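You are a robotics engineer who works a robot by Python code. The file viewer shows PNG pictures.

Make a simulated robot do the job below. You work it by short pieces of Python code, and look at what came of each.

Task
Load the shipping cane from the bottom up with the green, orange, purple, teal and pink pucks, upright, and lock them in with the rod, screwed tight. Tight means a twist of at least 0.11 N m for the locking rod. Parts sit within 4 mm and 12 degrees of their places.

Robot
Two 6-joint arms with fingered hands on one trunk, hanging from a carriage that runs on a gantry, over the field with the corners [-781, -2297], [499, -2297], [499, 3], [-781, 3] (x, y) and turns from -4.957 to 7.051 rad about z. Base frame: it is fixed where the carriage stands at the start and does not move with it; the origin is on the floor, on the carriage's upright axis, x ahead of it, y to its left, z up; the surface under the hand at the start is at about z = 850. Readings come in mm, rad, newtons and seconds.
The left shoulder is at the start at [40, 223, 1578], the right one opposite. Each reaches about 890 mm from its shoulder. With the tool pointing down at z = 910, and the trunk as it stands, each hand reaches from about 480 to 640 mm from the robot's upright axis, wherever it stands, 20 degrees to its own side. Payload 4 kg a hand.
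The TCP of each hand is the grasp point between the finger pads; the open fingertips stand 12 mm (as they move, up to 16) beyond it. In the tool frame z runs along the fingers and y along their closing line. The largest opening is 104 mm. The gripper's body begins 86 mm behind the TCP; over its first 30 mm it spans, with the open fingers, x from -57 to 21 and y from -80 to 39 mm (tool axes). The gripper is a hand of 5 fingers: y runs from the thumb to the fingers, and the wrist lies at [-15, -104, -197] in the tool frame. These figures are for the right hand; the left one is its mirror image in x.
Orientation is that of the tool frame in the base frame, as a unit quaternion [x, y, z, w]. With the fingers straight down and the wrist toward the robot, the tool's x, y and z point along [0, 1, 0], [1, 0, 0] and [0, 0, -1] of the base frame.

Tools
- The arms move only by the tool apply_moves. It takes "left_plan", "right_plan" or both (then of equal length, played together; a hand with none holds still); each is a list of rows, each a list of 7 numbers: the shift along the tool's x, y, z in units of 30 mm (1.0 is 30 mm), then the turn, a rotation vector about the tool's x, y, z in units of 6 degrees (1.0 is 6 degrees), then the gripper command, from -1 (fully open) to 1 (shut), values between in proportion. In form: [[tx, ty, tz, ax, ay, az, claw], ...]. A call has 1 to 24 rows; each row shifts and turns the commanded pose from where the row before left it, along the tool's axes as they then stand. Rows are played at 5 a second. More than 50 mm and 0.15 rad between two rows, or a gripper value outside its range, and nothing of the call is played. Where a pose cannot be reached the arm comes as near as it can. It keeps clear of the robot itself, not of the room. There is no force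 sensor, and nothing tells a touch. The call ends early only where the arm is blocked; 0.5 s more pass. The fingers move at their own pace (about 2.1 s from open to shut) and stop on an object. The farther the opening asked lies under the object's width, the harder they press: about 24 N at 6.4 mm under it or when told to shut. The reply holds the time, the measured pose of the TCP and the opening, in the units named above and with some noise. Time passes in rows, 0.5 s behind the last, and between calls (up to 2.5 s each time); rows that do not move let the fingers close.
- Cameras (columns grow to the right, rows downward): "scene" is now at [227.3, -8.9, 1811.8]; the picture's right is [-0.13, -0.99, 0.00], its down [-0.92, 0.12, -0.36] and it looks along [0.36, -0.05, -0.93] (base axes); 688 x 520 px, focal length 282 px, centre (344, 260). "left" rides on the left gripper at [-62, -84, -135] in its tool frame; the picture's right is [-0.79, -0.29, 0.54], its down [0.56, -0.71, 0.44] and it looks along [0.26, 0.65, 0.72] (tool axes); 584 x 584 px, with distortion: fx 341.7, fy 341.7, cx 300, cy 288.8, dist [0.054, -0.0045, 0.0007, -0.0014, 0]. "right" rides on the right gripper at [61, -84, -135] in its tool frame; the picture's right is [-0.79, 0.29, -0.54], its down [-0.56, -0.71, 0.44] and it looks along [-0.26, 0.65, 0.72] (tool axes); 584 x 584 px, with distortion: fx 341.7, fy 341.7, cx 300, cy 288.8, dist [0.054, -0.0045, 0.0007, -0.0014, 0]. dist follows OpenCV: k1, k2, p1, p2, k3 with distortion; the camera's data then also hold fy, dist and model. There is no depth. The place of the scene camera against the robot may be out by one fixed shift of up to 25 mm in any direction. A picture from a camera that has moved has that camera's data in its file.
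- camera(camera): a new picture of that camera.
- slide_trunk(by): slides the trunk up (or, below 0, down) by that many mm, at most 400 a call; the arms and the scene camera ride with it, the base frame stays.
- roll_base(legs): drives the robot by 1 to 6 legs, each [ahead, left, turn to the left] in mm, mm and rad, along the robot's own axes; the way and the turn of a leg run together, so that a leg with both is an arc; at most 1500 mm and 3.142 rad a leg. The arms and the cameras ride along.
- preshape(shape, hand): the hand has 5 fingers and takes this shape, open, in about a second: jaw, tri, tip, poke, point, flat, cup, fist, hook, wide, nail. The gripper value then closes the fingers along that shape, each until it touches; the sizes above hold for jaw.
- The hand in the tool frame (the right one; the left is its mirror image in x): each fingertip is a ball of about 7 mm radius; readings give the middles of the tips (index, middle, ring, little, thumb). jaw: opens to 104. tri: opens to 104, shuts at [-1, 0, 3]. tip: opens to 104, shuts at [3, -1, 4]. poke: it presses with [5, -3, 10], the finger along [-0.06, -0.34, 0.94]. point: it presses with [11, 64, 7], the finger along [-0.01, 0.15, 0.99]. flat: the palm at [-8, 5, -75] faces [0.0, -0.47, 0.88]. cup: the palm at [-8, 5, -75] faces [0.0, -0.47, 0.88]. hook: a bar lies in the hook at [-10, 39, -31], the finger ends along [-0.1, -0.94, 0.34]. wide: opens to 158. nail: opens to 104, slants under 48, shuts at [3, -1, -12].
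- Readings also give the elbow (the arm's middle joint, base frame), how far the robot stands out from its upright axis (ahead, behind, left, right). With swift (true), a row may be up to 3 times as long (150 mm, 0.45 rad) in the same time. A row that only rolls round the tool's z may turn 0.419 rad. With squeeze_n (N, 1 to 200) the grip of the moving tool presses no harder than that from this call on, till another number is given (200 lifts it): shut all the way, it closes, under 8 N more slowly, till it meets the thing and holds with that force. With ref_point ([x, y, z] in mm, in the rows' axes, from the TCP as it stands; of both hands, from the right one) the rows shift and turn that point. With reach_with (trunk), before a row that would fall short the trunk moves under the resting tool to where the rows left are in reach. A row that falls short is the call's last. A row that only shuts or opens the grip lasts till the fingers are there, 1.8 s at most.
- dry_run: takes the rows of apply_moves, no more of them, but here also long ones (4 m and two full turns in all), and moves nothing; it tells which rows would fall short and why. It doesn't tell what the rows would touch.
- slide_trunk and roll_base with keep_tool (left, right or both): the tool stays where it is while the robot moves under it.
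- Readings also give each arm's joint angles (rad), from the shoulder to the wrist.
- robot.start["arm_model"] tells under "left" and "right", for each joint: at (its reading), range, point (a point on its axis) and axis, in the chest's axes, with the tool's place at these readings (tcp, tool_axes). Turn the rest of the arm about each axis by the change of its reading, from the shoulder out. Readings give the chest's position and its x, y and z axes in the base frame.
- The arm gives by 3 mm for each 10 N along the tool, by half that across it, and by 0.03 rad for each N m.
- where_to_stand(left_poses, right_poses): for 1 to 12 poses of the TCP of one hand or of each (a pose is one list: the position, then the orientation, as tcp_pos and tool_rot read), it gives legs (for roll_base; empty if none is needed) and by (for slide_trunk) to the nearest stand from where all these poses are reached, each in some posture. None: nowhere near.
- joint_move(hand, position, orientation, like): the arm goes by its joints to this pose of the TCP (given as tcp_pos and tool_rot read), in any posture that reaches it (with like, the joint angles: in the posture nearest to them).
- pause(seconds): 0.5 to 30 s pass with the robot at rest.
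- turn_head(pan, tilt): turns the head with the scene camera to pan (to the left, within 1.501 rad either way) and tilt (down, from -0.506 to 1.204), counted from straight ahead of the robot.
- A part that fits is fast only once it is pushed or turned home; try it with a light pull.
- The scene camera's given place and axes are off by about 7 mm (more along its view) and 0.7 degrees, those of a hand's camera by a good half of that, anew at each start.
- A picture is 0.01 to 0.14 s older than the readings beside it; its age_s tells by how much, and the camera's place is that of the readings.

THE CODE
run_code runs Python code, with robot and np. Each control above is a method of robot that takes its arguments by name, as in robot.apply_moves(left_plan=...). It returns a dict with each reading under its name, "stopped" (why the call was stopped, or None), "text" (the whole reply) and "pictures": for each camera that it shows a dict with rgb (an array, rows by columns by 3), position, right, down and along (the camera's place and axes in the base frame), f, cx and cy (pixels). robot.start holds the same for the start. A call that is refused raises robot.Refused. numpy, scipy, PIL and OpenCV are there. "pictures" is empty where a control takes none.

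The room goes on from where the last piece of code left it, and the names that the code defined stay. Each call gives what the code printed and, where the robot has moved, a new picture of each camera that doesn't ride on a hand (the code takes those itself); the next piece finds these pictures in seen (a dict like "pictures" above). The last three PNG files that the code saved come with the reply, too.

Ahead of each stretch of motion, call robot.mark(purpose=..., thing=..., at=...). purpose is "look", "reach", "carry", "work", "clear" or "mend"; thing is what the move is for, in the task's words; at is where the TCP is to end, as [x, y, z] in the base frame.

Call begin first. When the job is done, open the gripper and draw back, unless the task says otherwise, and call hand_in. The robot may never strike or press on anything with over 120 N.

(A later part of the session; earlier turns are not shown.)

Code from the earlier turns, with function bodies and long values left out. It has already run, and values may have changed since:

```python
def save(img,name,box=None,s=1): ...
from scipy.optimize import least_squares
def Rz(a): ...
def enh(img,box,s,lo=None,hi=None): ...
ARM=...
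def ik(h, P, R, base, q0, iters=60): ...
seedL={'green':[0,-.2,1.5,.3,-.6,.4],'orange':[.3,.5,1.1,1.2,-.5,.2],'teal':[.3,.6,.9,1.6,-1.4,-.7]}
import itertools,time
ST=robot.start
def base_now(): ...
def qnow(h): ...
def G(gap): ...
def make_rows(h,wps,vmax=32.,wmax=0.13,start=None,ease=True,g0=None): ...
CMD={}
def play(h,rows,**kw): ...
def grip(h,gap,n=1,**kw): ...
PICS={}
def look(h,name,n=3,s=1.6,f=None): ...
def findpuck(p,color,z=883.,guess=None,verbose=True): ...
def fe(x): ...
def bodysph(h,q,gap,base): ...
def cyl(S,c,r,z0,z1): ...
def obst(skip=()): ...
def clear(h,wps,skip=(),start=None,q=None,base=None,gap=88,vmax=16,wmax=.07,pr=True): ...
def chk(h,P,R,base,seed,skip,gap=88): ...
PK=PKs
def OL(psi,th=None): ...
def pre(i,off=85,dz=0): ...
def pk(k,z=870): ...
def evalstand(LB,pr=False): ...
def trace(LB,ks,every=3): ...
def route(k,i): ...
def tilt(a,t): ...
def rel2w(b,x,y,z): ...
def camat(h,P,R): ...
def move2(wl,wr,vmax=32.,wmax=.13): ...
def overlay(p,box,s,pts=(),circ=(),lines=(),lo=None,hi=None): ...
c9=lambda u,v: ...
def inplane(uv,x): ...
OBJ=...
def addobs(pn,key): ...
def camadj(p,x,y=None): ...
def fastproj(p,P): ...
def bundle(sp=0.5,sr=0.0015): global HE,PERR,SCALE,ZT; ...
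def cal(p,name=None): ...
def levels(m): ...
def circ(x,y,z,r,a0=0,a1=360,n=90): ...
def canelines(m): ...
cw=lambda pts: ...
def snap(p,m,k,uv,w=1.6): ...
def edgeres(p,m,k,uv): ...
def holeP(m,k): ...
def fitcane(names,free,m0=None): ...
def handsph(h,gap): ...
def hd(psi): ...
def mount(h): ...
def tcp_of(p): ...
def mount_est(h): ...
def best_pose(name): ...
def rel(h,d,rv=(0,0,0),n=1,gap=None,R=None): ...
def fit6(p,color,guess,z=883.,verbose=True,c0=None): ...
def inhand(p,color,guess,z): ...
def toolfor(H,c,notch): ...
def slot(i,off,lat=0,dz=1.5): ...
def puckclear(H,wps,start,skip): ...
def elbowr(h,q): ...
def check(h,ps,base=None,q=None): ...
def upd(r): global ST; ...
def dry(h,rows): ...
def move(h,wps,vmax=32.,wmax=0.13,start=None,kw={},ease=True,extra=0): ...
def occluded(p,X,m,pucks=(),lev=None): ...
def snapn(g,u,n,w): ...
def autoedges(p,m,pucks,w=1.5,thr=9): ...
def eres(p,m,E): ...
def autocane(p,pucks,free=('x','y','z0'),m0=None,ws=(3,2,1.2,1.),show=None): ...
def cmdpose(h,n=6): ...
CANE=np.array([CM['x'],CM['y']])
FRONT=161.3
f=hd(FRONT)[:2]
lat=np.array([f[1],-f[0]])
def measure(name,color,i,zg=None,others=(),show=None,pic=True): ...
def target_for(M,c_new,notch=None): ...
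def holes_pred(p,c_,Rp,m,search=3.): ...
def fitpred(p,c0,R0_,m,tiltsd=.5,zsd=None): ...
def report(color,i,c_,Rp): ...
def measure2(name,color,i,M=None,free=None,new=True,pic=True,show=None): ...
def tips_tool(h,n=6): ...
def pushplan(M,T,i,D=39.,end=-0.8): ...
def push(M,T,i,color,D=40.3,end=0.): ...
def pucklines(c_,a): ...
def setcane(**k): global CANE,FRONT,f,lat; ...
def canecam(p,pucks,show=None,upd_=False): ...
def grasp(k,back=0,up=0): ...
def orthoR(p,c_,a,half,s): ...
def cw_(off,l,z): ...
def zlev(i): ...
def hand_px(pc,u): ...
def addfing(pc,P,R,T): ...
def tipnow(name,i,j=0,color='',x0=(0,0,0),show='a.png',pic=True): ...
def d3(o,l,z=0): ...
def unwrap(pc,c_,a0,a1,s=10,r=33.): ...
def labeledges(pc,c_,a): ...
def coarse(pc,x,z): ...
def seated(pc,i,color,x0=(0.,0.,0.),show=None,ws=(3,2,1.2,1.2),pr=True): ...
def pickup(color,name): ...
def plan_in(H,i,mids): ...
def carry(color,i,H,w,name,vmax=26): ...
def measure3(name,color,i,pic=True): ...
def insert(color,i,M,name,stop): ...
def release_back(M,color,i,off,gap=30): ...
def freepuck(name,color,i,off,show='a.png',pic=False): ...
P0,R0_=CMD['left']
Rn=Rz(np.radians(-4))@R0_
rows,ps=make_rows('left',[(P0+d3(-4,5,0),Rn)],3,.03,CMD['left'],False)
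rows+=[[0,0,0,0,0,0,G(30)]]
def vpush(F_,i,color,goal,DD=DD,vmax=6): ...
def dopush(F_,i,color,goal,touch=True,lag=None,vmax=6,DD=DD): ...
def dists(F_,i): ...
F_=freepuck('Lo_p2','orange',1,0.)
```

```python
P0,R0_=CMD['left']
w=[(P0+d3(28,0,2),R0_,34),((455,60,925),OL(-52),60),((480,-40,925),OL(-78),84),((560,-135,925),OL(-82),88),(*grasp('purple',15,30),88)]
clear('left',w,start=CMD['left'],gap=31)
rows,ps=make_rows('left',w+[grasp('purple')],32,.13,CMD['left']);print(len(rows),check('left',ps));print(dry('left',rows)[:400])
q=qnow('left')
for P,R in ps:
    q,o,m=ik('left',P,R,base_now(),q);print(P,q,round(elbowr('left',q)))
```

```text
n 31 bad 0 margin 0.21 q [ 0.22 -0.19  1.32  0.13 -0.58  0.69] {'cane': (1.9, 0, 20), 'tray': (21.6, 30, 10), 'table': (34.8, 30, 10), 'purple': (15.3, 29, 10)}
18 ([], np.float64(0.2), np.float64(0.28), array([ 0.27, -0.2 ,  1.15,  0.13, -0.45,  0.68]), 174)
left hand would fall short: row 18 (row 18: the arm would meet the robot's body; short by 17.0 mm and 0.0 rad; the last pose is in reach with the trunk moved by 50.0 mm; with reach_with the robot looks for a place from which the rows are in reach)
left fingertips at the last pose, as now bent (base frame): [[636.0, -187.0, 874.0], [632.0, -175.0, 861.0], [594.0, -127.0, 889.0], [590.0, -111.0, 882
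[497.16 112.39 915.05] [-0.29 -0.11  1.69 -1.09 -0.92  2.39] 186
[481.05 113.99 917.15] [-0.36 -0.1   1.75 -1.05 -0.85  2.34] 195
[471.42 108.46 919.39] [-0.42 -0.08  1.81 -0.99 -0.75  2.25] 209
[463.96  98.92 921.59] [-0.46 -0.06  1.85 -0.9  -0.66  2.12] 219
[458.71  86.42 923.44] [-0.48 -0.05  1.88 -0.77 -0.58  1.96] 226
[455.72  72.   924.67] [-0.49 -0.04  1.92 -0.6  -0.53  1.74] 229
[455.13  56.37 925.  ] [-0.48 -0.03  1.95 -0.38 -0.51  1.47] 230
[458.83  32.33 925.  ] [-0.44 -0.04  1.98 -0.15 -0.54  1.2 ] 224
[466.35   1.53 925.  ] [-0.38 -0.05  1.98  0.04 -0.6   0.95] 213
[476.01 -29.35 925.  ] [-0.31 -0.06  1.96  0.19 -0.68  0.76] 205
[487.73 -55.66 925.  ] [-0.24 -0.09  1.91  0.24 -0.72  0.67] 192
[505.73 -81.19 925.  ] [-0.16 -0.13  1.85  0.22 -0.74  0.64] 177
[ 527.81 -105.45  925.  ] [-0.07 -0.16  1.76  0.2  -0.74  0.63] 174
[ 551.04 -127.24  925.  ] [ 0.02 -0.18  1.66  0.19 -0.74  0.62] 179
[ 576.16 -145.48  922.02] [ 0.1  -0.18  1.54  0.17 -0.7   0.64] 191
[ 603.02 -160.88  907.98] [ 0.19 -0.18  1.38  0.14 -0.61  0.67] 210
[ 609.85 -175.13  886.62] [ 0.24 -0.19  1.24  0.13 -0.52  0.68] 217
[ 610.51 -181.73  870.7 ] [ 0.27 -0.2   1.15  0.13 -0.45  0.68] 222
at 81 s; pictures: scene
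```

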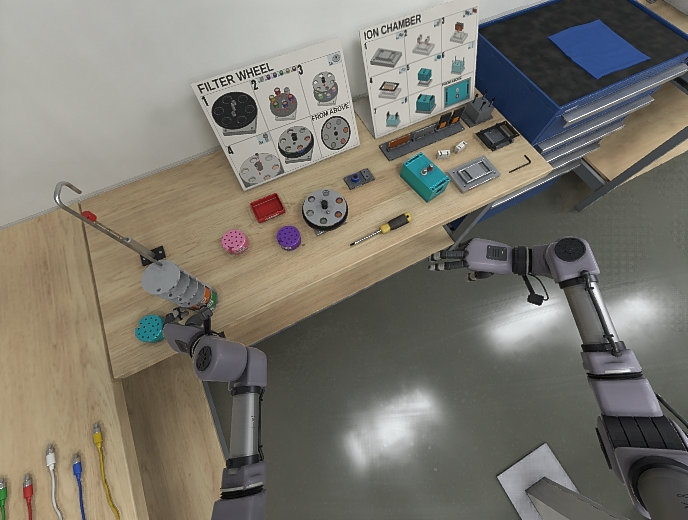

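```python
ARM['left']['rng'][1,0]=-0.19;ARM['right']['rng'][1,0]=-0.19
def ins(i,off,l=0,dpsi=0): return (cw_(off+2.5,l,zlev(i)+21),OL(FRONT-180+dpsi))
TL=[('purple',grasp('purple'),[.2,-.1,1.2,.1,-.5,.7]),('pmid',((528,-105,925),OL(-80)),[0,-.1,1.7,.2,-.7,.6]),('teal',grasp('teal'),seedL['teal']),('tealh',grasp('teal',15,40),seedL['teal']),('pink',grasp('pink'),[.2,-.1,1.,-1.1,-.5,2.2]),('kmid',((540,-25,920),OL(-42)),[0,-.1,1.6,-.8,-.6,1.8])]+[('i%d_%d'%(i,o),ins(i,o,0,4),[-.3,-.1,1.9,-1,-.9,2.2]) for i in (2,4) for o in (78,26)]
out=[]
for b in itertools.product([-45,-15,15],[-65,-95,-125],[-.35,-.42,-.49],[1375,1405,1435]):
    ms=[]
    for nm,(P,R),sd in TL:
        q,o,m=ik('left',P,R,b,sd,30);ms.append(m if o else -1)
    out.append((min(ms),b,np.round(ms,2)))
out.sort(key=lambda t:(-t[0],-t[2].sum()))
print([t[0] for t in TL])
for o in out[:10]:print(o[1:])
```

```text
['purple', 'pmid', 'teal', 'tealh', 'pink', 'kmid', 'i2_78', 'i2_26', 'i4_78', 'i4_26']
((-15, -95, -0.49, 1375), array([0.17, 0.26, 0.56, 0.59, 0.24, 0.15, 0.29, 0.31, 0.19, 0.3 ]))
((15, -125, -0.49, 1375), array([0.2 , 0.33, 0.56, 0.59, 0.28, 0.19, 0.37, 0.39, 0.12, 0.21]))
((15, -95, -0.49, 1405), array([0.13, 0.21, 0.6 , 0.64, 0.22, 0.11, 0.24, 0.26, 0.23, 0.26]))
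((15, -125, -0.42, 1375), array([0.13, 0.24, 0.52, 0.54, 0.21, 0.11, 0.3 , 0.3 , 0.15, 0.25]))
((-45, -65, -0.49, 1375), array([0.14, 0.21, 0.55, 0.57, 0.22, 0.11, 0.23, 0.25, 0.22, 0.25]))
((15, -95, -0.49, 1375), array([0.13, 0.21, 0.66, 0.54, 0.22, 0.09, 0.23, 0.26, 0.14, 0.24]))
((-15, -65, -0.49, 1405), array([0.11, 0.16, 0.59, 0.63, 0.2 , 0.08, 0.18, 0.2 , 0.15, 0.19]))
((-15, -95, -0.42, 1375), array([0.1 , 0.18, 0.51, 0.53, 0.18, 0.07, 0.21, 0.22, 0.19, 0.22]))
((15, -65, -0.49, 1435), array([0.08, 0.12, 0.57, 0.67, 0.19, 0.06, 0.14, 0.17, 0.09, 0.13]))
((-15, -65, -0.49, 1375), array([0.1 , 0.16, 0.68, 0.7 , 0.19, 0.06, 0.17, 0.2 , 0.13, 0.18]))
at 81 s; pictures: none, as the robot has not moved
```

```python
def route(k):
    if k=='purple': return [((455,60,930),OL(-45)),((480,-35,925),OL(-72)),((560,-135,925),OL(-80))]
    if k=='teal': return [((492,178,945),OL(-30)),((532,232,925),OL(-62)),((545,250,915),OL(-105))]
    if k=='pink': return [((462,75,960),OL(-34)),((495,-10,930),OL(-50)),((580,-35,915),OL(-44))]
def evalstand2(LB,pr=False):
    cur=ins(1,70);q,o,m=ik('left',*cur,LB,[-.3,-.1,1.9,-1,-.9,2.2]);out=[];dqs=[]
    for i,k in ((2,'purple'),(3,'teal'),(4,'pink')):
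        w=route(k)+[grasp(k,15,30),grasp(k),grasp(k,5,30)]+route(k)[::-1]+[ins(i,80),ins(i,26,0,4),ins(i,75)]
        rows,ps=make_rows('left',w,32,.13,start=cur)
        if pr and k==pr:
            qq=q
            for P,R in ps: qq,o,m=ik('left',P,R,LB,qq);print(P.round(),round(np.degrees(np.arctan2(R[1,2],R[0,2]))),qq,o)
        bad,mm,dq,q,er=check('left',ps,LB,q);cur=w[-1];out.append(mm if not bad else -len(bad));dqs.append(dq)
    return np.array(out),np.array(dqs)
for b in [(0,-95,-.48,1385),(-15,-95,-.42,1385),(-30,-75,-.46,1385),(0,-115,-.40,1385),(-15,-110,-.37,1375),(15,-125,-.35,1385)]: print(b,evalstand2(b))
```

```text
(0, -95, -0.48, 1385) (array([  0.14, -26.  ,   0.14]), array([0.3 , 0.39, 0.17]))
(-15, -95, -0.42, 1385) (array([  0.1, -33. , -28. ]), array([0.27, 0.46, 0.14]))
(-30, -75, -0.46, 1385) (array([  0.12, -32.  , -28.  ]), array([0.25, 0.51, 0.14]))
(0, -115, -0.4, 1385) (array([  0.11, -33.  , -28.  ]), array([0.29, 0.41, 0.15]))
(-15, -110, -0.37, 1375) (array([  0.08, -32.  , -28.  ]), array([0.25, 0.55, 0.15]))
(15, -125, -0.35, 1385) (array([  0.07, -33.  , -28.  ]), array([0.3 , 0.48, 0.15]))
at 81 s; pictures: none, as the robot has not moved
```

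```python
evalstand2((0,-95,-.48,1385),'teal')
```

```text
[480. 136. 953.] -22 [-0.64  0.23  2.08 -0.79 -1.03  2.43] True
[488. 167. 947.] -27 [-0.75  0.48  2.05 -0.72 -0.95  2.62] True
[497. 188. 942.] -34 [-0.85  0.69  1.98 -0.72 -0.84  2.82] True
[508. 204. 937.] -41 [-0.94  0.91  1.88 -0.82 -0.71  3.  ] False
[519. 217. 932.] -49 [-1.04  1.13  1.75 -1.03 -0.61  3.  ] False
[528. 227. 927.] -56 [-1.15  1.37  1.61 -1.25 -0.63  3.  ] False
[533. 233. 924.] -64 [-1.15  1.51  1.53 -1.37 -0.65  3.  ] False
[536. 238. 922.] -71 [-1.15  1.6   1.44 -1.56 -0.65  3.  ] False
[539. 242. 921.] -79 [-1.15  1.66  1.34 -1.84 -0.65  3.  ] False
[542. 246. 920.] -86 [-1.15  1.69  1.28 -2.11 -0.71  3.  ] False
[544. 248. 918.] -93 [-1.15  1.76  1.24 -2.2  -0.77  3.  ] False
[545. 250. 916.] -101 [-1.15  1.82  1.2  -2.27 -0.84  3.  ] False
[545. 250. 914.] -108 [-1.15  1.88  1.16 -2.32 -0.91  3.  ] False
[544. 248. 911.] -116 [-1.15  1.94  1.13 -2.38 -0.97  3.  ] False
[543. 245. 906.] -123 [-1.15  2.    1.09 -2.42 -1.04  3.  ] False
[539. 239. 891.] -128 [-1.15  2.04  1.09 -2.43 -1.06  3.  ] False
[533. 232. 878.] -128 [-1.15  2.05  1.11 -2.39 -1.02  3.  ] False
[537. 237. 904.] -125 [-1.15  2.01  1.11 -2.43 -1.04  3.  ] False
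[541. 243. 910.] -118 [-1.15  1.95  1.13 -2.39 -0.98  3.  ] False
[544. 249. 913.] -110 [-1.15  1.9   1.16 -2.34 -0.92  3.  ] False
[545. 250. 916.] -103 [-1.15  1.84  1.19 -2.28 -0.86  3.  ] False
[544. 249. 918.] -95 [-1.15  1.77  1.23 -2.22 -0.79  3.  ] False
[543. 247. 919.] -88 [-1.15  1.71  1.27 -2.14 -0.72  3.  ] False
[540. 243. 921.] -81 [-1.15  1.65  1.32 -1.98 -0.66  3.  ] False
[537. 239. 922.] -73 [-1.15  1.63  1.42 -1.6  -0.66  3.  ] False
[534. 234. 924.] -66 [-1.15  1.55  1.51 -1.42 -0.66  3.  ] False
[529. 229. 926.] -58 [-1.15  1.41  1.59 -1.29 -0.63  3.  ] False
[521. 219. 930.] -51 [-1.05  1.17  1.71 -1.09 -0.59  3.  ] False
[511. 206. 934.] -43 [-0.95  0.94  1.84 -0.86 -0.67  3.  ] False
[500. 191. 939.] -36 [-0.87  0.74  1.95 -0.74 -0.8   2.88] True
[490. 174. 947.] -29 [-0.78  0.54  2.04 -0.71 -0.93  2.67] True
[480. 149. 971.] -25 [-0.71  0.36  2.15 -0.72 -1.04  2.48] True
[472. 124. 993.] -20 [-0.62  0.16  2.22 -0.78 -1.13  2.29] True
[492. 109. 995.] -17 [-0.5   0.08  2.17 -0.81 -1.18  2.23] True
[523. 102. 995.] -15 [-0.38  0.09  2.1  -0.8  -1.24  2.21] True
[502. 109. 995.] -18 [-0.48  0.11  2.16 -0.79 -1.19  2.22] True
[477. 118. 995.] -19 [-0.58  0.11  2.21 -0.8  -1.15  2.26] True
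at 81 s; pictures: none, as the robot has not moved
```

```python
def evalroute(LB,k,i,rt,pr=False):
    cur=ins(i,78);q,o,m=ik('left',*cur,LB,[-.3,-.1,1.9,-1,-.9,2.2])
    w=rt+[grasp(k,15,30),grasp(k)]
    rows,ps=make_rows('left',w,32,.13,start=cur)
    if pr:
        qq=q
        for P,R in ps: qq,o,m=ik('left',P,R,LB,qq);print(P.round(),round(np.degrees(np.arctan2(R[1,2],R[0,2]))),qq,o)
    bad,mm,dq,q,er=check('left',ps,LB,q);q2,o,m2=ik('left',*ins(i,26,0,4),LB,[-.3,-.1,1.9,-1,-.9,2.2])
    return (-len(bad) if bad else float(mm)),float(dq),round(float(m2),2) if o else -1
for b in [(-15,-90,-.37,1385),(0,-100,-.37,1385),(-30,-85,-.40,1375),(-15,-95,-.42,1375),(0,-95,-.48,1385)]:
    print(b,'purple',evalroute(b,'purple',2,route('purple')),'pink',evalroute(b,'pink',4,route('pink')))
    for th in (55,68):
        for nm,rt in [('a',[((485,170,955),OL(-40,th-5)),((525,225,935),OL(-75,th)),((545,248,920),OL(-110,th-5))]),('b',[((470,140,960),OL(-50,th-5)),((505,195,940),OL(-85,th)),((540,240,920),OL(-115,th-5))])]:
            print('    teal',th,nm,evalroute(b,'teal',3,rt))
```

```text
(-15, -90, -0.37, 1385) purple (0.05, 0.24, 0.15) pink (0.02, 0.15, 0.12)
    teal 55 a (0.25, 1.11, 0.13)
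    teal 55 b (0.2, 1.0, 0.13)
    teal 68 a (0.22, 0.54, 0.13)
    teal 68 b (0.19, 0.65, 0.13)
(0, -100, -0.37, 1385) purple (0.05, 0.26, 0.16) pink (0.03, 0.16, 0.13)
    teal 55 a (-11, 0.59, 0.15)
    teal 55 b (-10, 0.68, 0.15)
    teal 68 a (0.24, 0.82, 0.15)
    teal 68 b (0.21, 1.07, 0.15)
(-30, -85, -0.4, 1375) purple (0.08, 0.23, 0.19) pink (0.06, 0.16, 0.17)
    teal 55 a (-3, 0.68, 0.18)
    teal 55 b (-4, 0.54, 0.18)
    teal 68 a (0.26, 0.68, 0.18)
    teal 68 b (0.23, 0.86, 0.18)
(-15, -95, -0.42, 1375) purple (0.1, 0.24, 0.22) pink (0.09, 0.16, 0.22)
    teal 55 a (-12, 1.01, 0.22)
    teal 55 b (-11, 0.72, 0.22)
    teal 68 a (-7, 0.35, 0.22)
    teal 68 b (-7, 0.45, 0.22)
(0, -95, -0.48, 1385) purple (0.14, 0.29, 0.27) pink (0.13, 0.17, 0.28)
    teal 55 a (-14, 0.85, 0.27)
    teal 55 b (-12, 0.63, 0.27)
    teal 68 a (-14, 1.15, 0.27)
    teal 68 b (-6, 0.77, 0.27)
at 81 s; pictures: none, as the robot has not moved
```

```python
b=base_now();print(b)
for th in (50,60,68):
    for nm,rt in [('a',[((485,170,955),OL(-40,th-5)),((525,225,935),OL(-75,th)),((545,248,920),OL(-110,th-5))]),('b',[((470,140,960),OL(-50,th-5)),((505,195,940),OL(-85,th)),((540,240,920),OL(-115,th-5))])]:
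        print('teal',th,nm,evalroute(b,'teal',3,rt))
PHI={'purple':-6}
def grasp(k,back=0,up=0):
    v=PK[k];psi=v[3]-180+PHI.get(k,0);return (np.array([v[0],v[1],870.7+up])-hd(psi)*(2.5+back),OL(psi))
w=[(P0+d3(28,0,2),R0_,34),((455,60,925),OL(-52),60),((480,-40,925),OL(-80),84),((560,-128,922),OL(-86),88),(*grasp('purple',15,30),88)]
clear('left',w+[grasp('purple')],start=CMD['left'],gap=31)
rows,ps=make_rows('left',w+[grasp('purple'),(grasp('purple')[0]+[-2,-4,0],grasp('purple')[1])],32,.13,CMD['left']);print(len(rows),check('left',ps));print(dry('left',rows)[:300])
for o_,dp in ((78,0),(26,0),(36,4)): print(ik('left',*ins(2,o_,0,dp),b,[-.3,-.1,1.9,-1,-.9,2.2]),ik('left',*ins(3,o_,0,dp),b,[-.3,-.1,1.9,-1,-.9,2.2]))
```

```text
(-14.3, -65.3, np.float64(-0.3476518242135117), 1406.4)
teal 50 a (-1, 0.66, 0.03)
teal 50 b (-1, 0.62, 0.03)
teal 60 a (-1, 0.43, 0.03)
teal 60 b (-1, 0.46, 0.03)
teal 68 a (-1, 0.36, 0.03)
teal 68 b (-1, 0.44, 0.03)
n 34 bad 0 margin 0.04 q [ 0.29 -0.15  1.16  0.34 -0.53  0.47] {'cane': (1.8, 0, 20), 'tray': (10.0, 33, 13), 'table': (4.8, 33, 10), 'purple': (5.4, 33, 34), 'pink': (22.8, 33, 49)}
18 ([], np.float64(0.03), np.float64(0.28), array([ 0.29, -0.16,  1.16,  0.33, -0.53,  0.47]), 186)
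every row is in reach
left fingertips at the last pose, as now bent (base frame): [[633.0, -193.0, 874.0], [631.0, -181.0, 861.0], [598.0, -129.0, 889.0], [595.0, -113.0, 882.0], [587.0, -190.0, 869.0]]
(array([-0.4 , -0.12,  1.91, -0.96, -0.89,  2.18]), np.True_, np.float64(0.07365617679638277)) (array([-0.39, -0.15,  2.04, -0.91, -0.96,  2.03]), np.True_, np.float64(0.0382195780318563))
(array([-0.24, -0.1 ,  1.8 , -0.94, -0.93,  2.15]), np.True_, np.float64(0.0868011334820455)) (array([-0.23, -0.13,  1.93, -0.89, -1.01,  2.01]), np.True_, np.float64(0.059860848581475945))
(array([-0.25, -0.13,  1.8 , -1.  , -0.97,  2.21]), np.True_, np.float64(0.05725311575014311)) (array([-0.24, -0.16,  1.92, -0.96, -1.04,  2.07]), np.True_, np.float64(0.026755341486000173))
at 81 s; pictures: scene
```

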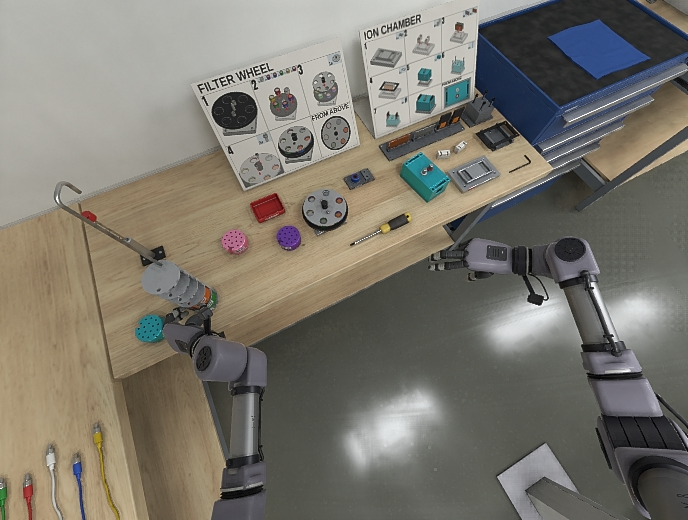

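```python
PHI={'purple':-4}
w=[(P0+d3(28,0,2),R0_,34),((455,60,925),OL(-52),60),((480,-40,925),OL(-79),84),((560,-130,922),OL(-84),88),(*grasp('purple',15,30),88)]
robot.mark(purpose='reach',thing='purple puck',at=list(grasp('purple')[0]))
move('left',w,start=CMD['left'])
p=look('left','Lp_hover',3);r=findpuck(cal(p),'purple',z=ZT,guess=100);print(OBJ['purple'],tcp_of(p)[0])
```

```text
left 17 rows; at [ 608.8 -168.5  898.7] err [-0.3  -1.71 -2.  ] rot err deg [-0.01  0.22 -0.05] gap 89.3 margin 0.03 elbow 183
purple n 14 fixed z [ 610.3  -184.4   883.8   100.02] rms 0.09 free z [ 610.47 -184.55  883.48  100.03] rms 0.05
[np.float64(610.9451621315313), np.float64(-184.19183522374055), np.float64(100.05540373816223)] [ 607.53 -165.36  898.91]
at 84 s; pictures: scene, l.png
```

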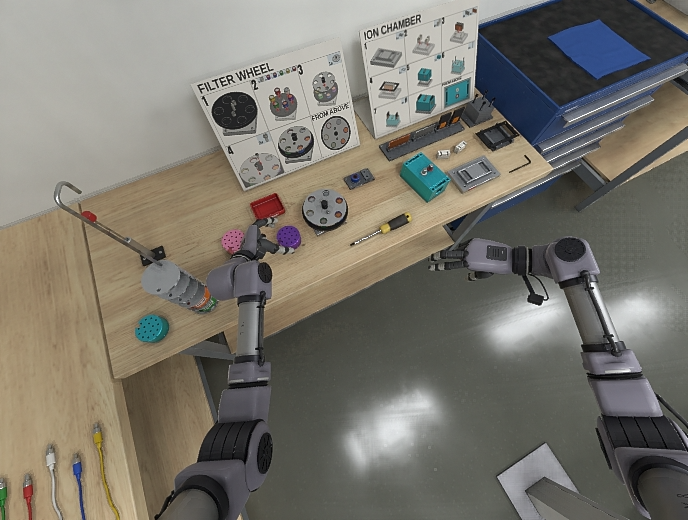

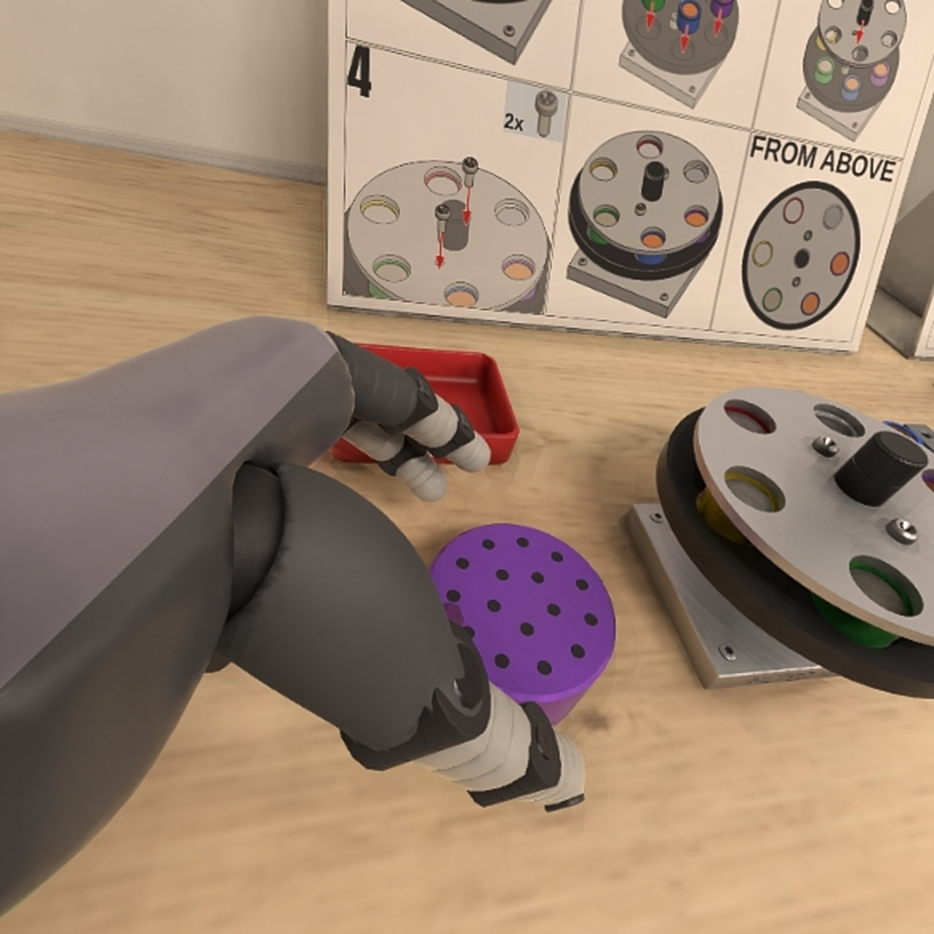

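```python
def pickup(color,name):
    p=PICS[name];c_,Rp=fit6(cal(p),color,PK[color][3],ZT);P,R=tcp_of(p);a=np.degrees(np.arctan2(Rp[1,0],Rp[0,0]));psi=a-180+PHI.get(color,0)
    want=c_+[0,0,-13.4]-hd(psi)*2.5
    lagnow=P+(np.r_[PK[color][:2],ZT]-c_)*[.5,.5,1]-CMD['left'][0];print('lag now',lagnow)
    tgt=CMD['left'][0]+(want-P)+lagnow*[.5,.5,.2]
    move('left',[(tgt,OL(psi),78)],start=CMD['left'],vmax=16)
    grip('left',44,n=2)
    p=look('left',name.replace('hover','grip'),3,s=None);H=inhand(p,color,a,ZT)
    assert 52<ST['left_finger_gap']<62
    return H
H=pickup('purple','Lp_hover')
CMD['left']=(cmdpose('left')[0],CMD['left'][1]);print(CMD['left'][0])
NOTCH=2.
w=[toolfor(H,c_,a) for c_,a in [((604,-172,912),100),((555,-125,935),99),((480,-35,955),106),((452,62,966),136)]]+[toolfor(H,slot(2,80,0,2.2),FRONT+NOTCH)]
clear('left',w,skip=['purple'],start=CMD['left'],gap=56);puckclear(H,w,CMD['left'],['purple'])
rows,ps=make_rows('left',w,28,.13,CMD['left']);print(len(rows),check('left',ps),dry('left',rows)[:200])
```

```text
purple n 14 top [ 610.27 -184.39  883.83] tilt xy [0.04 0.04] notch 100.03 rms 0.05
lag now [-1.23  1.53 -1.83]
left 4 rows; at [ 611.2 -182.6  873.3] err [ 0.24 -0.03  1.44] rot err deg [-0.08  0.21  0.15] gap 74.6 margin 0.02 elbow 226
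left gap 61.0 [[-8.3, 34.9, 3.6], [10.3, 35.7, 4.1], [26.5, -6.9, -62.8], [42.3, -10.2, -67.4], [0.4, -39.0, 3.6]]
purple n 13 top [ 609.29 -185.09  884.35] tilt xy [ 0.14 -0.03] notch 101.07 rms 0.05
  in tool [-10.54  -2.29  -6.33] tcp [ 611.23 -182.3   872.31]
[ 612.05 -183.52  872.07]
n 30 bad 0 margin 0.02 q [-0.42 -0.08  1.95 -0.9  -0.86  2.13] {'cane': (17.0, 17, 16), 'tray': (22.4, 0, 13), 'table': (14.2, 0, 10), 'pink': (26.3, 0, 49)}
puck clearance {'cane': 8.5, 'table': 7.2}
17 ([], np.float64(0.02), np.float64(0.23), array([-0.42, -0.08,  1.95, -0.9 , -0.86,  2.13]), 196) every row is in reach
left fingertips at the last pose, as now bent (base frame): [[494.0, 151.0, 961.0], [482.0, 157.0, 947.0], [410.0, 140.0, 981.0], [396.0, 142.0, 973.0], [460.0, 85.0, 955.0]]
at 87 s; pictures: scene
```

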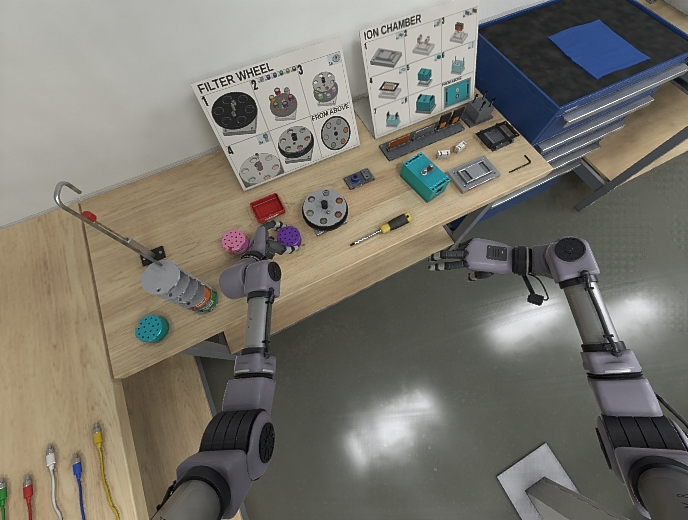

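```python
M=carry('purple',2,H,w,'Lp_pre')
```

```text
19 rows, gap 56.2
cane {'x': 550.24, 'y': 91.36, 'z0': 856.4} n 243 med res 0.09
cane {'x': 550.26, 'y': 91.37, 'z0': 856.39, 'front': 160.96} n 243 med res 0.10
purple n 13 top [472.88 119.54 969.31] tilt xy [-1.22 -1.19] notch 162.83 rms 0.06
purple: off 81.6 lat 0.3 dz 1.49 | far edge up 0.88, left edge up -0.44 mm | notch 1.9
  tcp [471.54 122.29 957.39] minus cmd [-1.24  0.5  -0.59] in tool [-10.25  -2.17  -6.46]
at 91 s; pictures: scene, l.png
```

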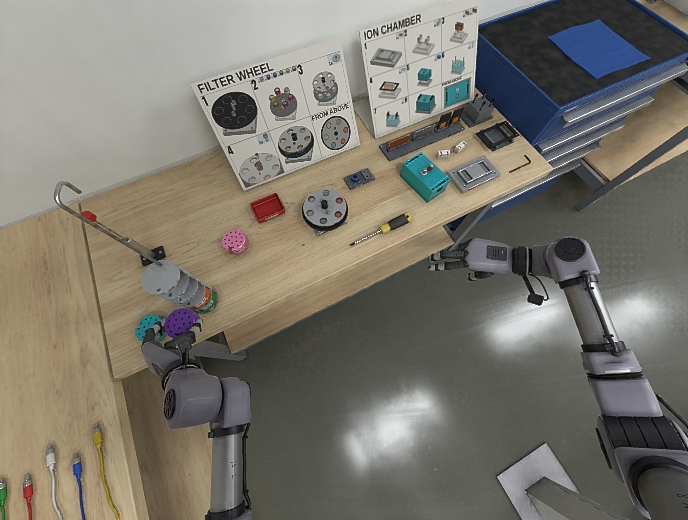

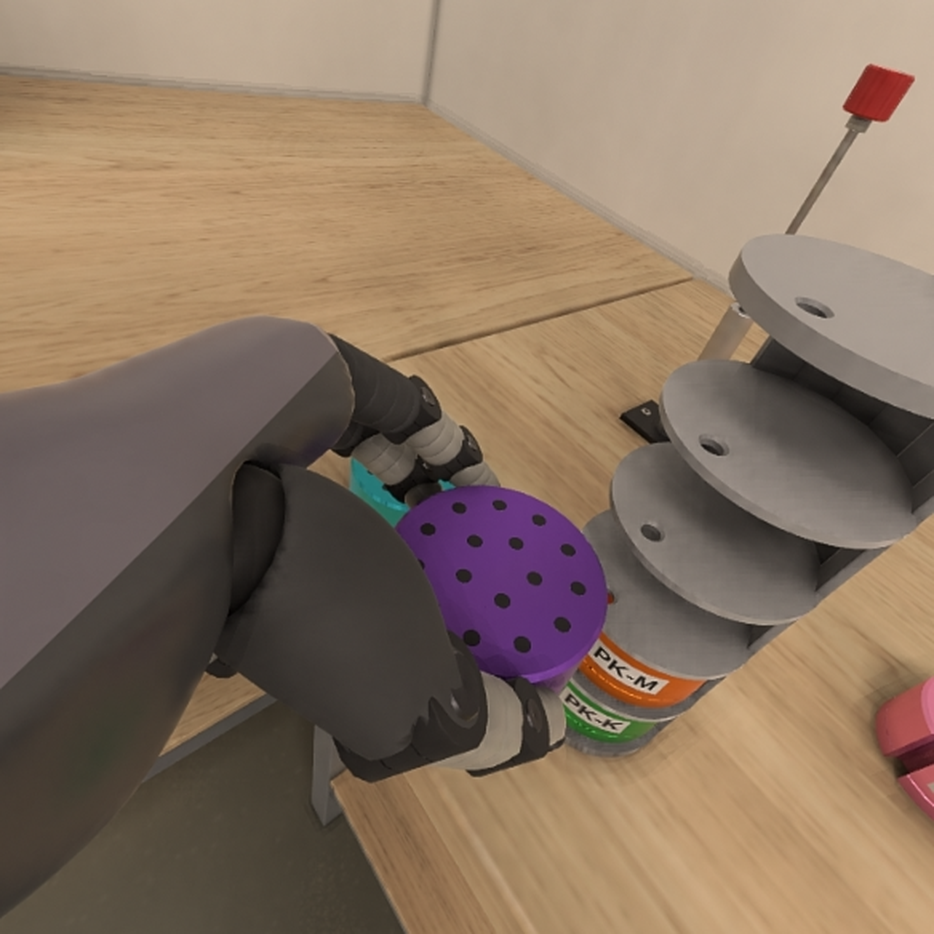

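```python
def insert(color,i,M,name,stop,n=0.):
    a=FRONT+n
    move('left',[target_for(M,slot(i,73,0,1.5),a),target_for(M,slot(i,68,0,1.5),a)],start=CMD['left'],vmax=6,ease=False)
    M=measure3(name+'_mouth',color,i,pic=False)
    c_,Rp=M[:2];dz=c_[2]-slot(i,0,0,0)[2];far=dz+33*(Rp[:2,2]@f);o=(c_[:2]-CANE)@f
    assert 0.1<far<2.9 and o<70.2,(far,o)
    move('left',[target_for(M,slot(i,58,0,1.3),a),target_for(M,slot(i,stop,0.3,1.0),a)],start=CMD['left'],vmax=9)
    return measure2(name+'_in',color,i,M)
M1=insert('purple',2,M,'Lp',29,NOTCH)
```

```text
left 3 rows; at [484.7 118.1 958. ] err [-0.59  0.75 -0.08] rot err deg [-0.08  0.28  0.21] gap 56.2 margin 0.1 elbow 200
cane {'x': 550.09, 'y': 93.68, 'z0': 857.61} n 232 med res 0.10
cane {'x': 550.09, 'y': 93.7, 'z0': 857.61, 'front': 161.04} n 234 med res 0.10
purple n 13 top [485.62 114.41 969.3 ] tilt xy [ 0.01 -0.03] notch 163.11 rms 0.08
purple: off 67.9 lat -0.4 dz 1.48 | far edge up 0.01, left edge up 0.01 mm | notch 2.2
  tcp [483.99 117.44 957.45] minus cmd [-1.3   0.09 -0.63] in tool [-10.27  -2.18  -6.48]
left 6 rows; at [522.7 106.3 958. ] err [0.43 0.98 0.4 ] rot err deg [-0.18  0.27  0.38] gap 56.2 margin 0.1 elbow 197
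cane {'x': 550.52, 'y': 93.58, 'z0': 856.02} n 179 med res 0.12
cane {'x': 550.52, 'y': 93.58, 'z0': 856.01, 'front': 160.88} n 179 med res 0.12
only 1 holes
purple: off 28.3 lat 1.3 dz 1.64 | far edge up 0.02, left edge up 0.03 mm | notch 2.2
  tcp [521.98 106.07 957.62] minus cmd [-0.29  0.75  0.02] in tool [-10.27  -2.18  -6.48]
at 94 s; pictures: scene, l.png
```

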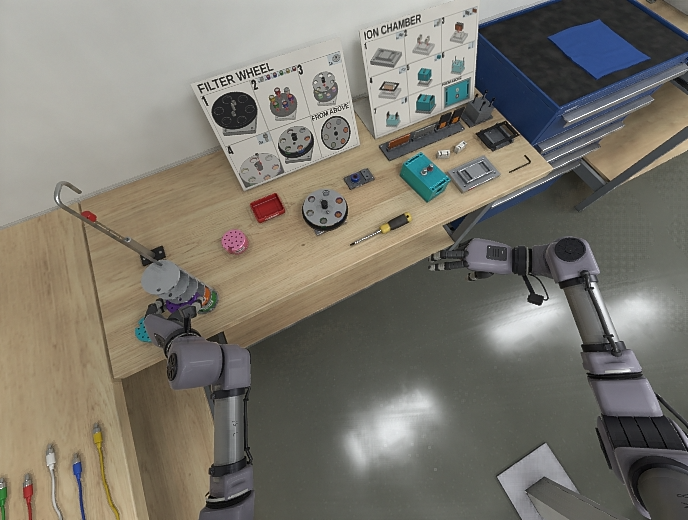

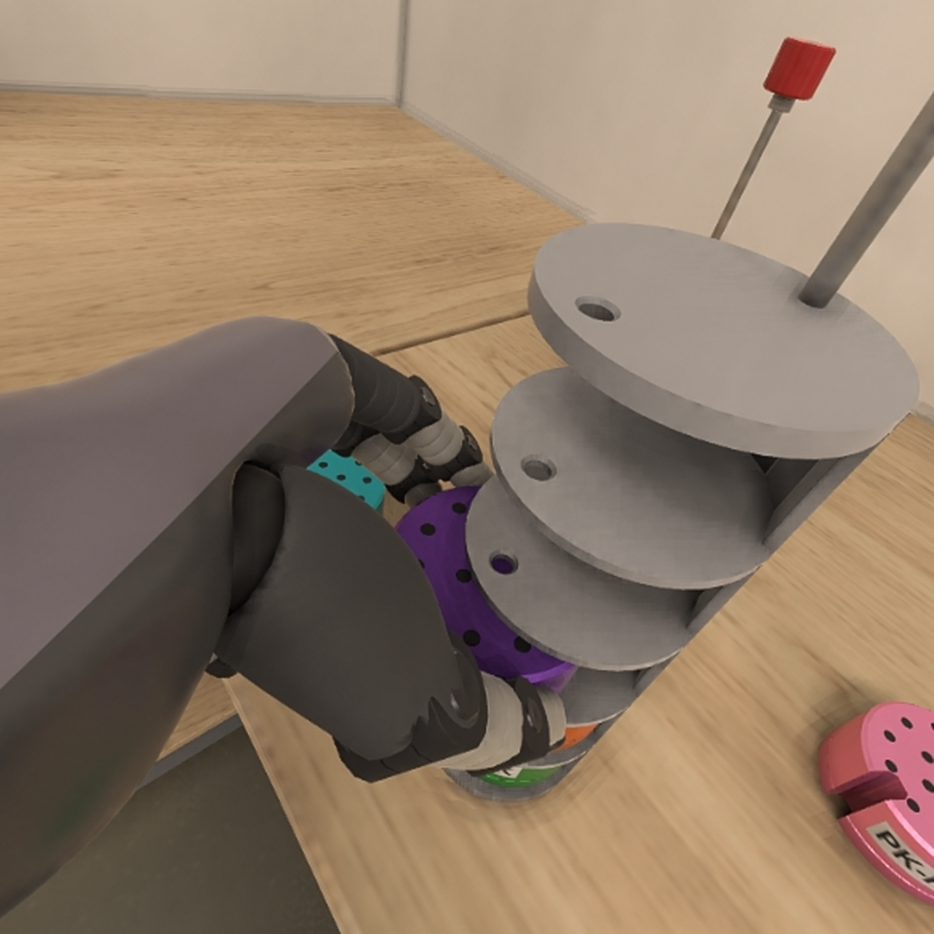

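```python
def release_back(M,color,i,off,n=0.,gap=30):
    P,R=target_for(M,slot(i,off,0.3,0.3),FRONT+n);rows,ps=make_rows('left',[(P,R)],4,.13,CMD['left'],False)
    assert play('left',rows+[[0,0,0,0,0,0,G(78)]]);R2=OL(FRONT-180-1.5)
    hl=(M[2]-M[0])[:2]@lat;hz=(M[2]-M[0])[2]+13.3
    robot.mark(purpose='reach',thing=color+' puck',at=list(P+d3(41,4,-3)))
    rows,ps=make_rows('left',[(P+d3(22,0,-1),R2,78),(P+d3(41,4-hl,-2.5-hz),R2,78)],vmax=14,start=(P,R))
    rows+=[[0,0,0,0,0,0,G(gap)]]*2;assert 'every row' in dry('left',rows)
    assert play('left',rows);CMD['left']=ps[-1];print(len(rows),ST['left_finger_gap'],ST['left_fingertips'])
release_back(M1,'purple',2,26.8,NOTCH)
F_=freepuck('Lp_back','purple',2,26.8)
```

```text
6 29.8 [[-7.2, 21.9, 3.6], [10.4, 21.7, 3.8], [25.6, -6.8, -55.6], [41.6, -10.2, -61.4], [0.4, -22.7, 3.3]]
cane {'x': 550.62, 'y': 93.07, 'z0': 858.21} n 215 med res 0.10
cane {'x': 550.62, 'y': 93.08, 'z0': 858.21, 'front': 160.96} n 214 med res 0.10
tips off/lat/height [[61.9, 25.6, 19.9], [73.9, 25.7, 7.0], [68.5, -18.8, 14.6]] actual minus cmd [-0.13  0.29 -0.34]
purple seated: off 26.28 lat -0.81 notch 2.1 deg; notch centre at rod: lat -1.84; n {'b': (18, 25), 's': (14, 14), 'n': (16, 29), 'l': (24, 24)}
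  tip distances [44.37 45.87]
  holes [1, 9] rms 0.04
purple: off 25.7 lat -0.7 dz -0.03 | far edge up 0.00, left edge up -0.00 mm | notch 1.7
at 99 s; pictures: scene, a.png
```

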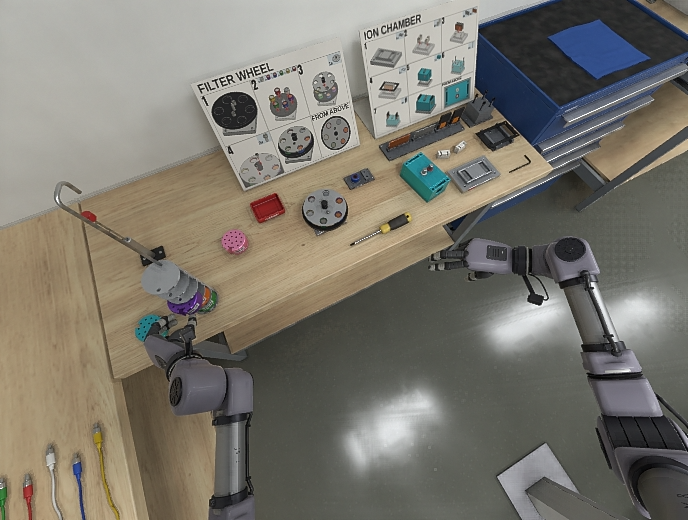

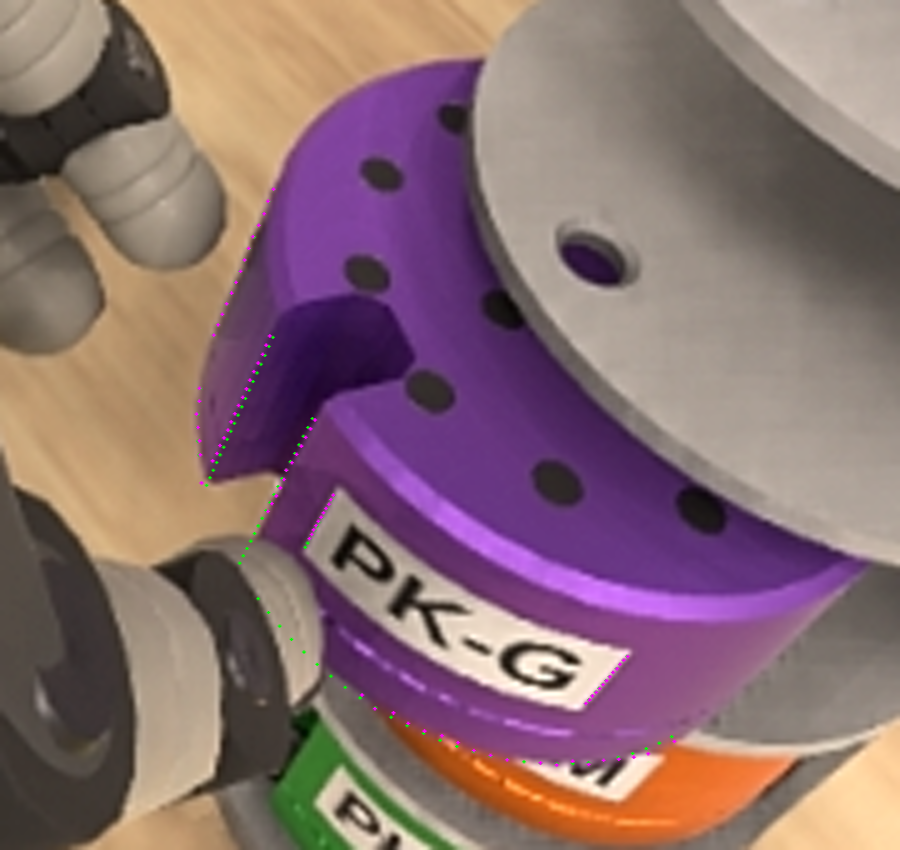

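```python
def pushhome(F_,i,color,name):
    dopush(F_,i,color,(7,0.,0.),DD=np.array([40.8,41.4]))
    F_=freepuck(name+'_p1',color,i,7,show=None);x=F_[0];d=dists(F_,i)
    assert 3<x[0]<11 and abs(x[1])<2.5 and abs(x[2])<6,x
    dopush(F_,i,color,(0.3,x[1]*.3,np.degrees(x[1]*.3/28)+.5),touch=False,DD=np.minimum(d,[41.4,41.6])-.2,vmax=4)
    return freepuck(name+'_p2',color,i,0.)
F_=pushhome(F_,2,'purple','Lp')
```

```text
to contact [-4.79  0.26]
left 5 rows; at [510.1 113.4 952.3] err [ 0.61 -0.12  0.02] rot err deg [0.13 0.22 0.23] gap 29.9 margin 0.11 elbow 201
cane {'x': 550.51, 'y': 93.71, 'z0': 857.81} n 204 med res 0.10
cane {'x': 550.51, 'y': 93.72, 'z0': 857.82, 'front': 160.98} n 204 med res 0.10
tips off/lat/height [[35.5, 27.8, 19.9], [48.8, 27.7, 6.8], [44.8, -16.8, 14.6]] actual minus cmd [-0.9  -0.47 -0.55]
purple seated: off 8.81 lat -2.09 notch -2.1 deg; notch centre at rod: lat -1.06; n {'b': (8, 16), 's': (7, 7), 'n': (14, 14), 'l': (12, 13)}
  tip distances [40.08 38.91]
to contact [-0.24 -0.06]
left 3 rows; at [515.9 111.4 952.3] err [-1.99  0.44  0.17] rot err deg [ 0.05  0.33 -0.01] gap 30.0 margin 0.13 elbow 203
cane {'x': 550.87, 'y': 92.39, 'z0': 856.59} n 212 med res 0.19
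cane {'x': 550.88, 'y': 92.4, 'z0': 856.59, 'front': 160.86} n 213 med res 0.12
tips off/lat/height [[27.7, 28.9, 19.5], [41.0, 28.6, 6.3], [36.9, -16.4, 13.5]] actual minus cmd [-1.26  0.25 -0.83]
purple seated: off 0.16 lat 0.04 notch -0.4 deg; notch centre at rod: lat 0.22; n {'b': (14, 24), 's': (3, 3), 'n': (15, 18), 'l': (17, 17)}
  tip distances [39.89 40.24]
at 101 s; pictures: scene, a.png
```

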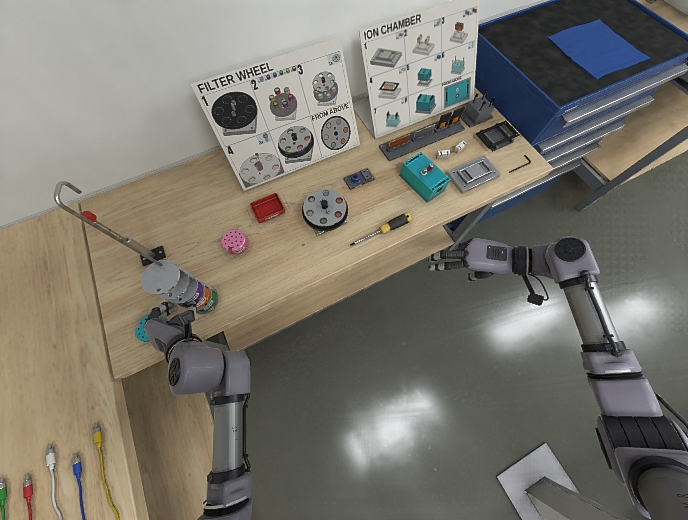

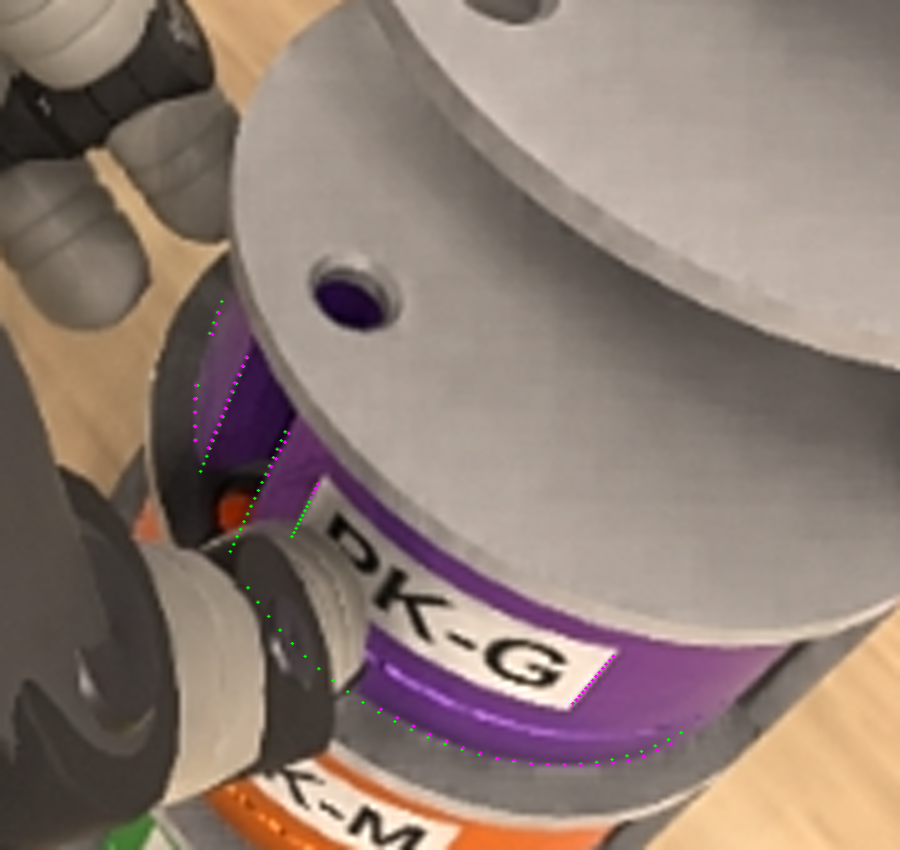

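```python
b=base_now()
for dz in (-15,-30):
  for db in [(0,0,0),(10,15,0.03)]:
    bb=(b[0]+db[0],b[1]+db[1],b[2]+db[2],b[3]+dz);print(np.array(bb))
    for th in (55,65,75):
        for nm,rt in [('a',[((485,170,955),OL(-40,th-5)),((525,225,935),OL(-75,th)),((545,248,920),OL(-110,th-8))]),('c',[((480,165,960),OL(-32,th-5)),((535,215,940),OL(-62,th)),((552,245,922),OL(-100,th-8))])]:
            print('  teal',th,nm,evalroute(bb,'teal',3,rt))
    print(ik('left',*grasp('teal'),bb,seedL['teal']))
```

```text
[ -14.4   -65.3    -0.35 1391.4 ]
  teal 55 a (0.1, 0.6, 0.02)
  teal 55 c (0.11, 0.54, 0.02)
  teal 65 a (0.08, 0.4, 0.02)
  teal 65 c (0.08, 0.39, 0.02)
  teal 75 a (0.06, 0.32, 0.02)
  teal 75 c (0.05, 0.32, 0.02)
(array([ 0.4 ,  0.72,  0.64,  1.69, -1.48, -0.84]), np.True_, np.float64(0.5272914866601468))
[  -4.4   -50.3    -0.32 1391.4 ]
  teal 55 a (-1, 0.46, -1)
  teal 55 c (-1, 0.44, -1)
  teal 65 a (-1, 0.34, -1)
  teal 65 c (-1, 0.33, -1)
  teal 75 a (-1, 0.27, -1)
  teal 75 c (-1, 0.28, -1)
(array([ 0.32,  0.69,  0.82,  1.69, -1.44, -0.75]), np.True_, np.float64(0.5705453094750526))
[ -14.4   -65.3    -0.35 1376.4 ]
  teal 55 a (0.09, 0.69, 0.01)
  teal 55 c (0.1, 0.61, 0.01)
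  teal 65 a (0.07, 0.44, 0.01)
  teal 65 c (0.07, 0.41, 0.01)
  teal 75 a (0.05, 0.34, 0.01)
  teal 75 c (0.04, 0.34, 0.01)
(array([ 0.32,  0.75,  0.79,  1.74, -1.46, -0.75]), np.True_, np.float64(0.5517269992291898))
[  -4.4   -50.3    -0.32 1376.4 ]
  teal 55 a (-1, 0.5, -1)
  teal 55 c (-1, 0.47, -1)
  teal 65 a (-1, 0.36, -1)
  teal 65 c (-1, 0.34, -1)
  teal 75 a (-1, 0.28, -1)
  teal 75 c (-2, 0.29, -1)
(array([ 0.27,  0.73,  0.93,  1.73, -1.42, -0.68]), np.True_, np.float64(0.5867574610213961))
at 101 s; pictures: none, as the robot has not moved
```

```python
P0,R0_=CMD['left']
robot.mark(purpose='clear',thing='purple puck',at=list(cw_(88,25,980)))
move('left',[(P0+d3(22,0,2),R0_,34),(cw_(88,25,980),OL(-25,47),60)],start=CMD['left'])
def survey(name,n):
    p=look('left',name,5);pc,P,R=canecam(p,[slot(k,0,0,0) for k in range(n)]);addfing(pc,P,R,np.array(ST['left_fingertips']));PICS[name]['cc']=pc
    for i,c_ in enumerate(['green','orange','purple','teal','pink'][:n]):
        try: seated(pc,i,c_,(0,0,0))
        except Exception as e: print(c_,'no fit',e)
    return pc
pc=survey('Lp_out',3)
u=fastproj(pc,cw_(28,0,zlev(1)+16))[0].astype(int);save(enh(pc['rgb'],(u[0]-70,u[1]-100,min(u[0]+100,584),u[1]+80),5,0,200),'a.png')
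```

```text
left 4 rows; at [472.9 144.6 979. ] err [-2.02 -0.42 -1.  ] rot err deg [ 0.11  0.2  -0.05] gap 54.3 margin 0.12 elbow 203
cane {'x': 550.5, 'y': 92.67, 'z0': 857.38} n 262 med res 0.10
cane {'x': 550.49, 'y': 92.67, 'z0': 857.38, 'front': 161.01} n 259 med res 0.10
green seated: off -5.77 lat -0.03 notch 13.4 deg; notch centre at rod: lat -6.52; n {'b': (16, 17), 's': (0, 0), 'n': (8, 15), 'l': (0, 0)}
orange seated: off -0.15 lat -0.66 notch -2.5 deg; notch centre at rod: lat 0.54; n {'b': (31, 34), 's': (3, 4), 'n': (16, 30), 'l': (23, 23)}
purple seated: off -0.74 lat -0.40 notch -1.3 deg; notch centre at rod: lat 0.23; n {'b': (24, 32), 's': (6, 6), 'n': (18, 18), 'l': (25, 25)}
at 102 s; pictures: scene, l.png, a.png
```

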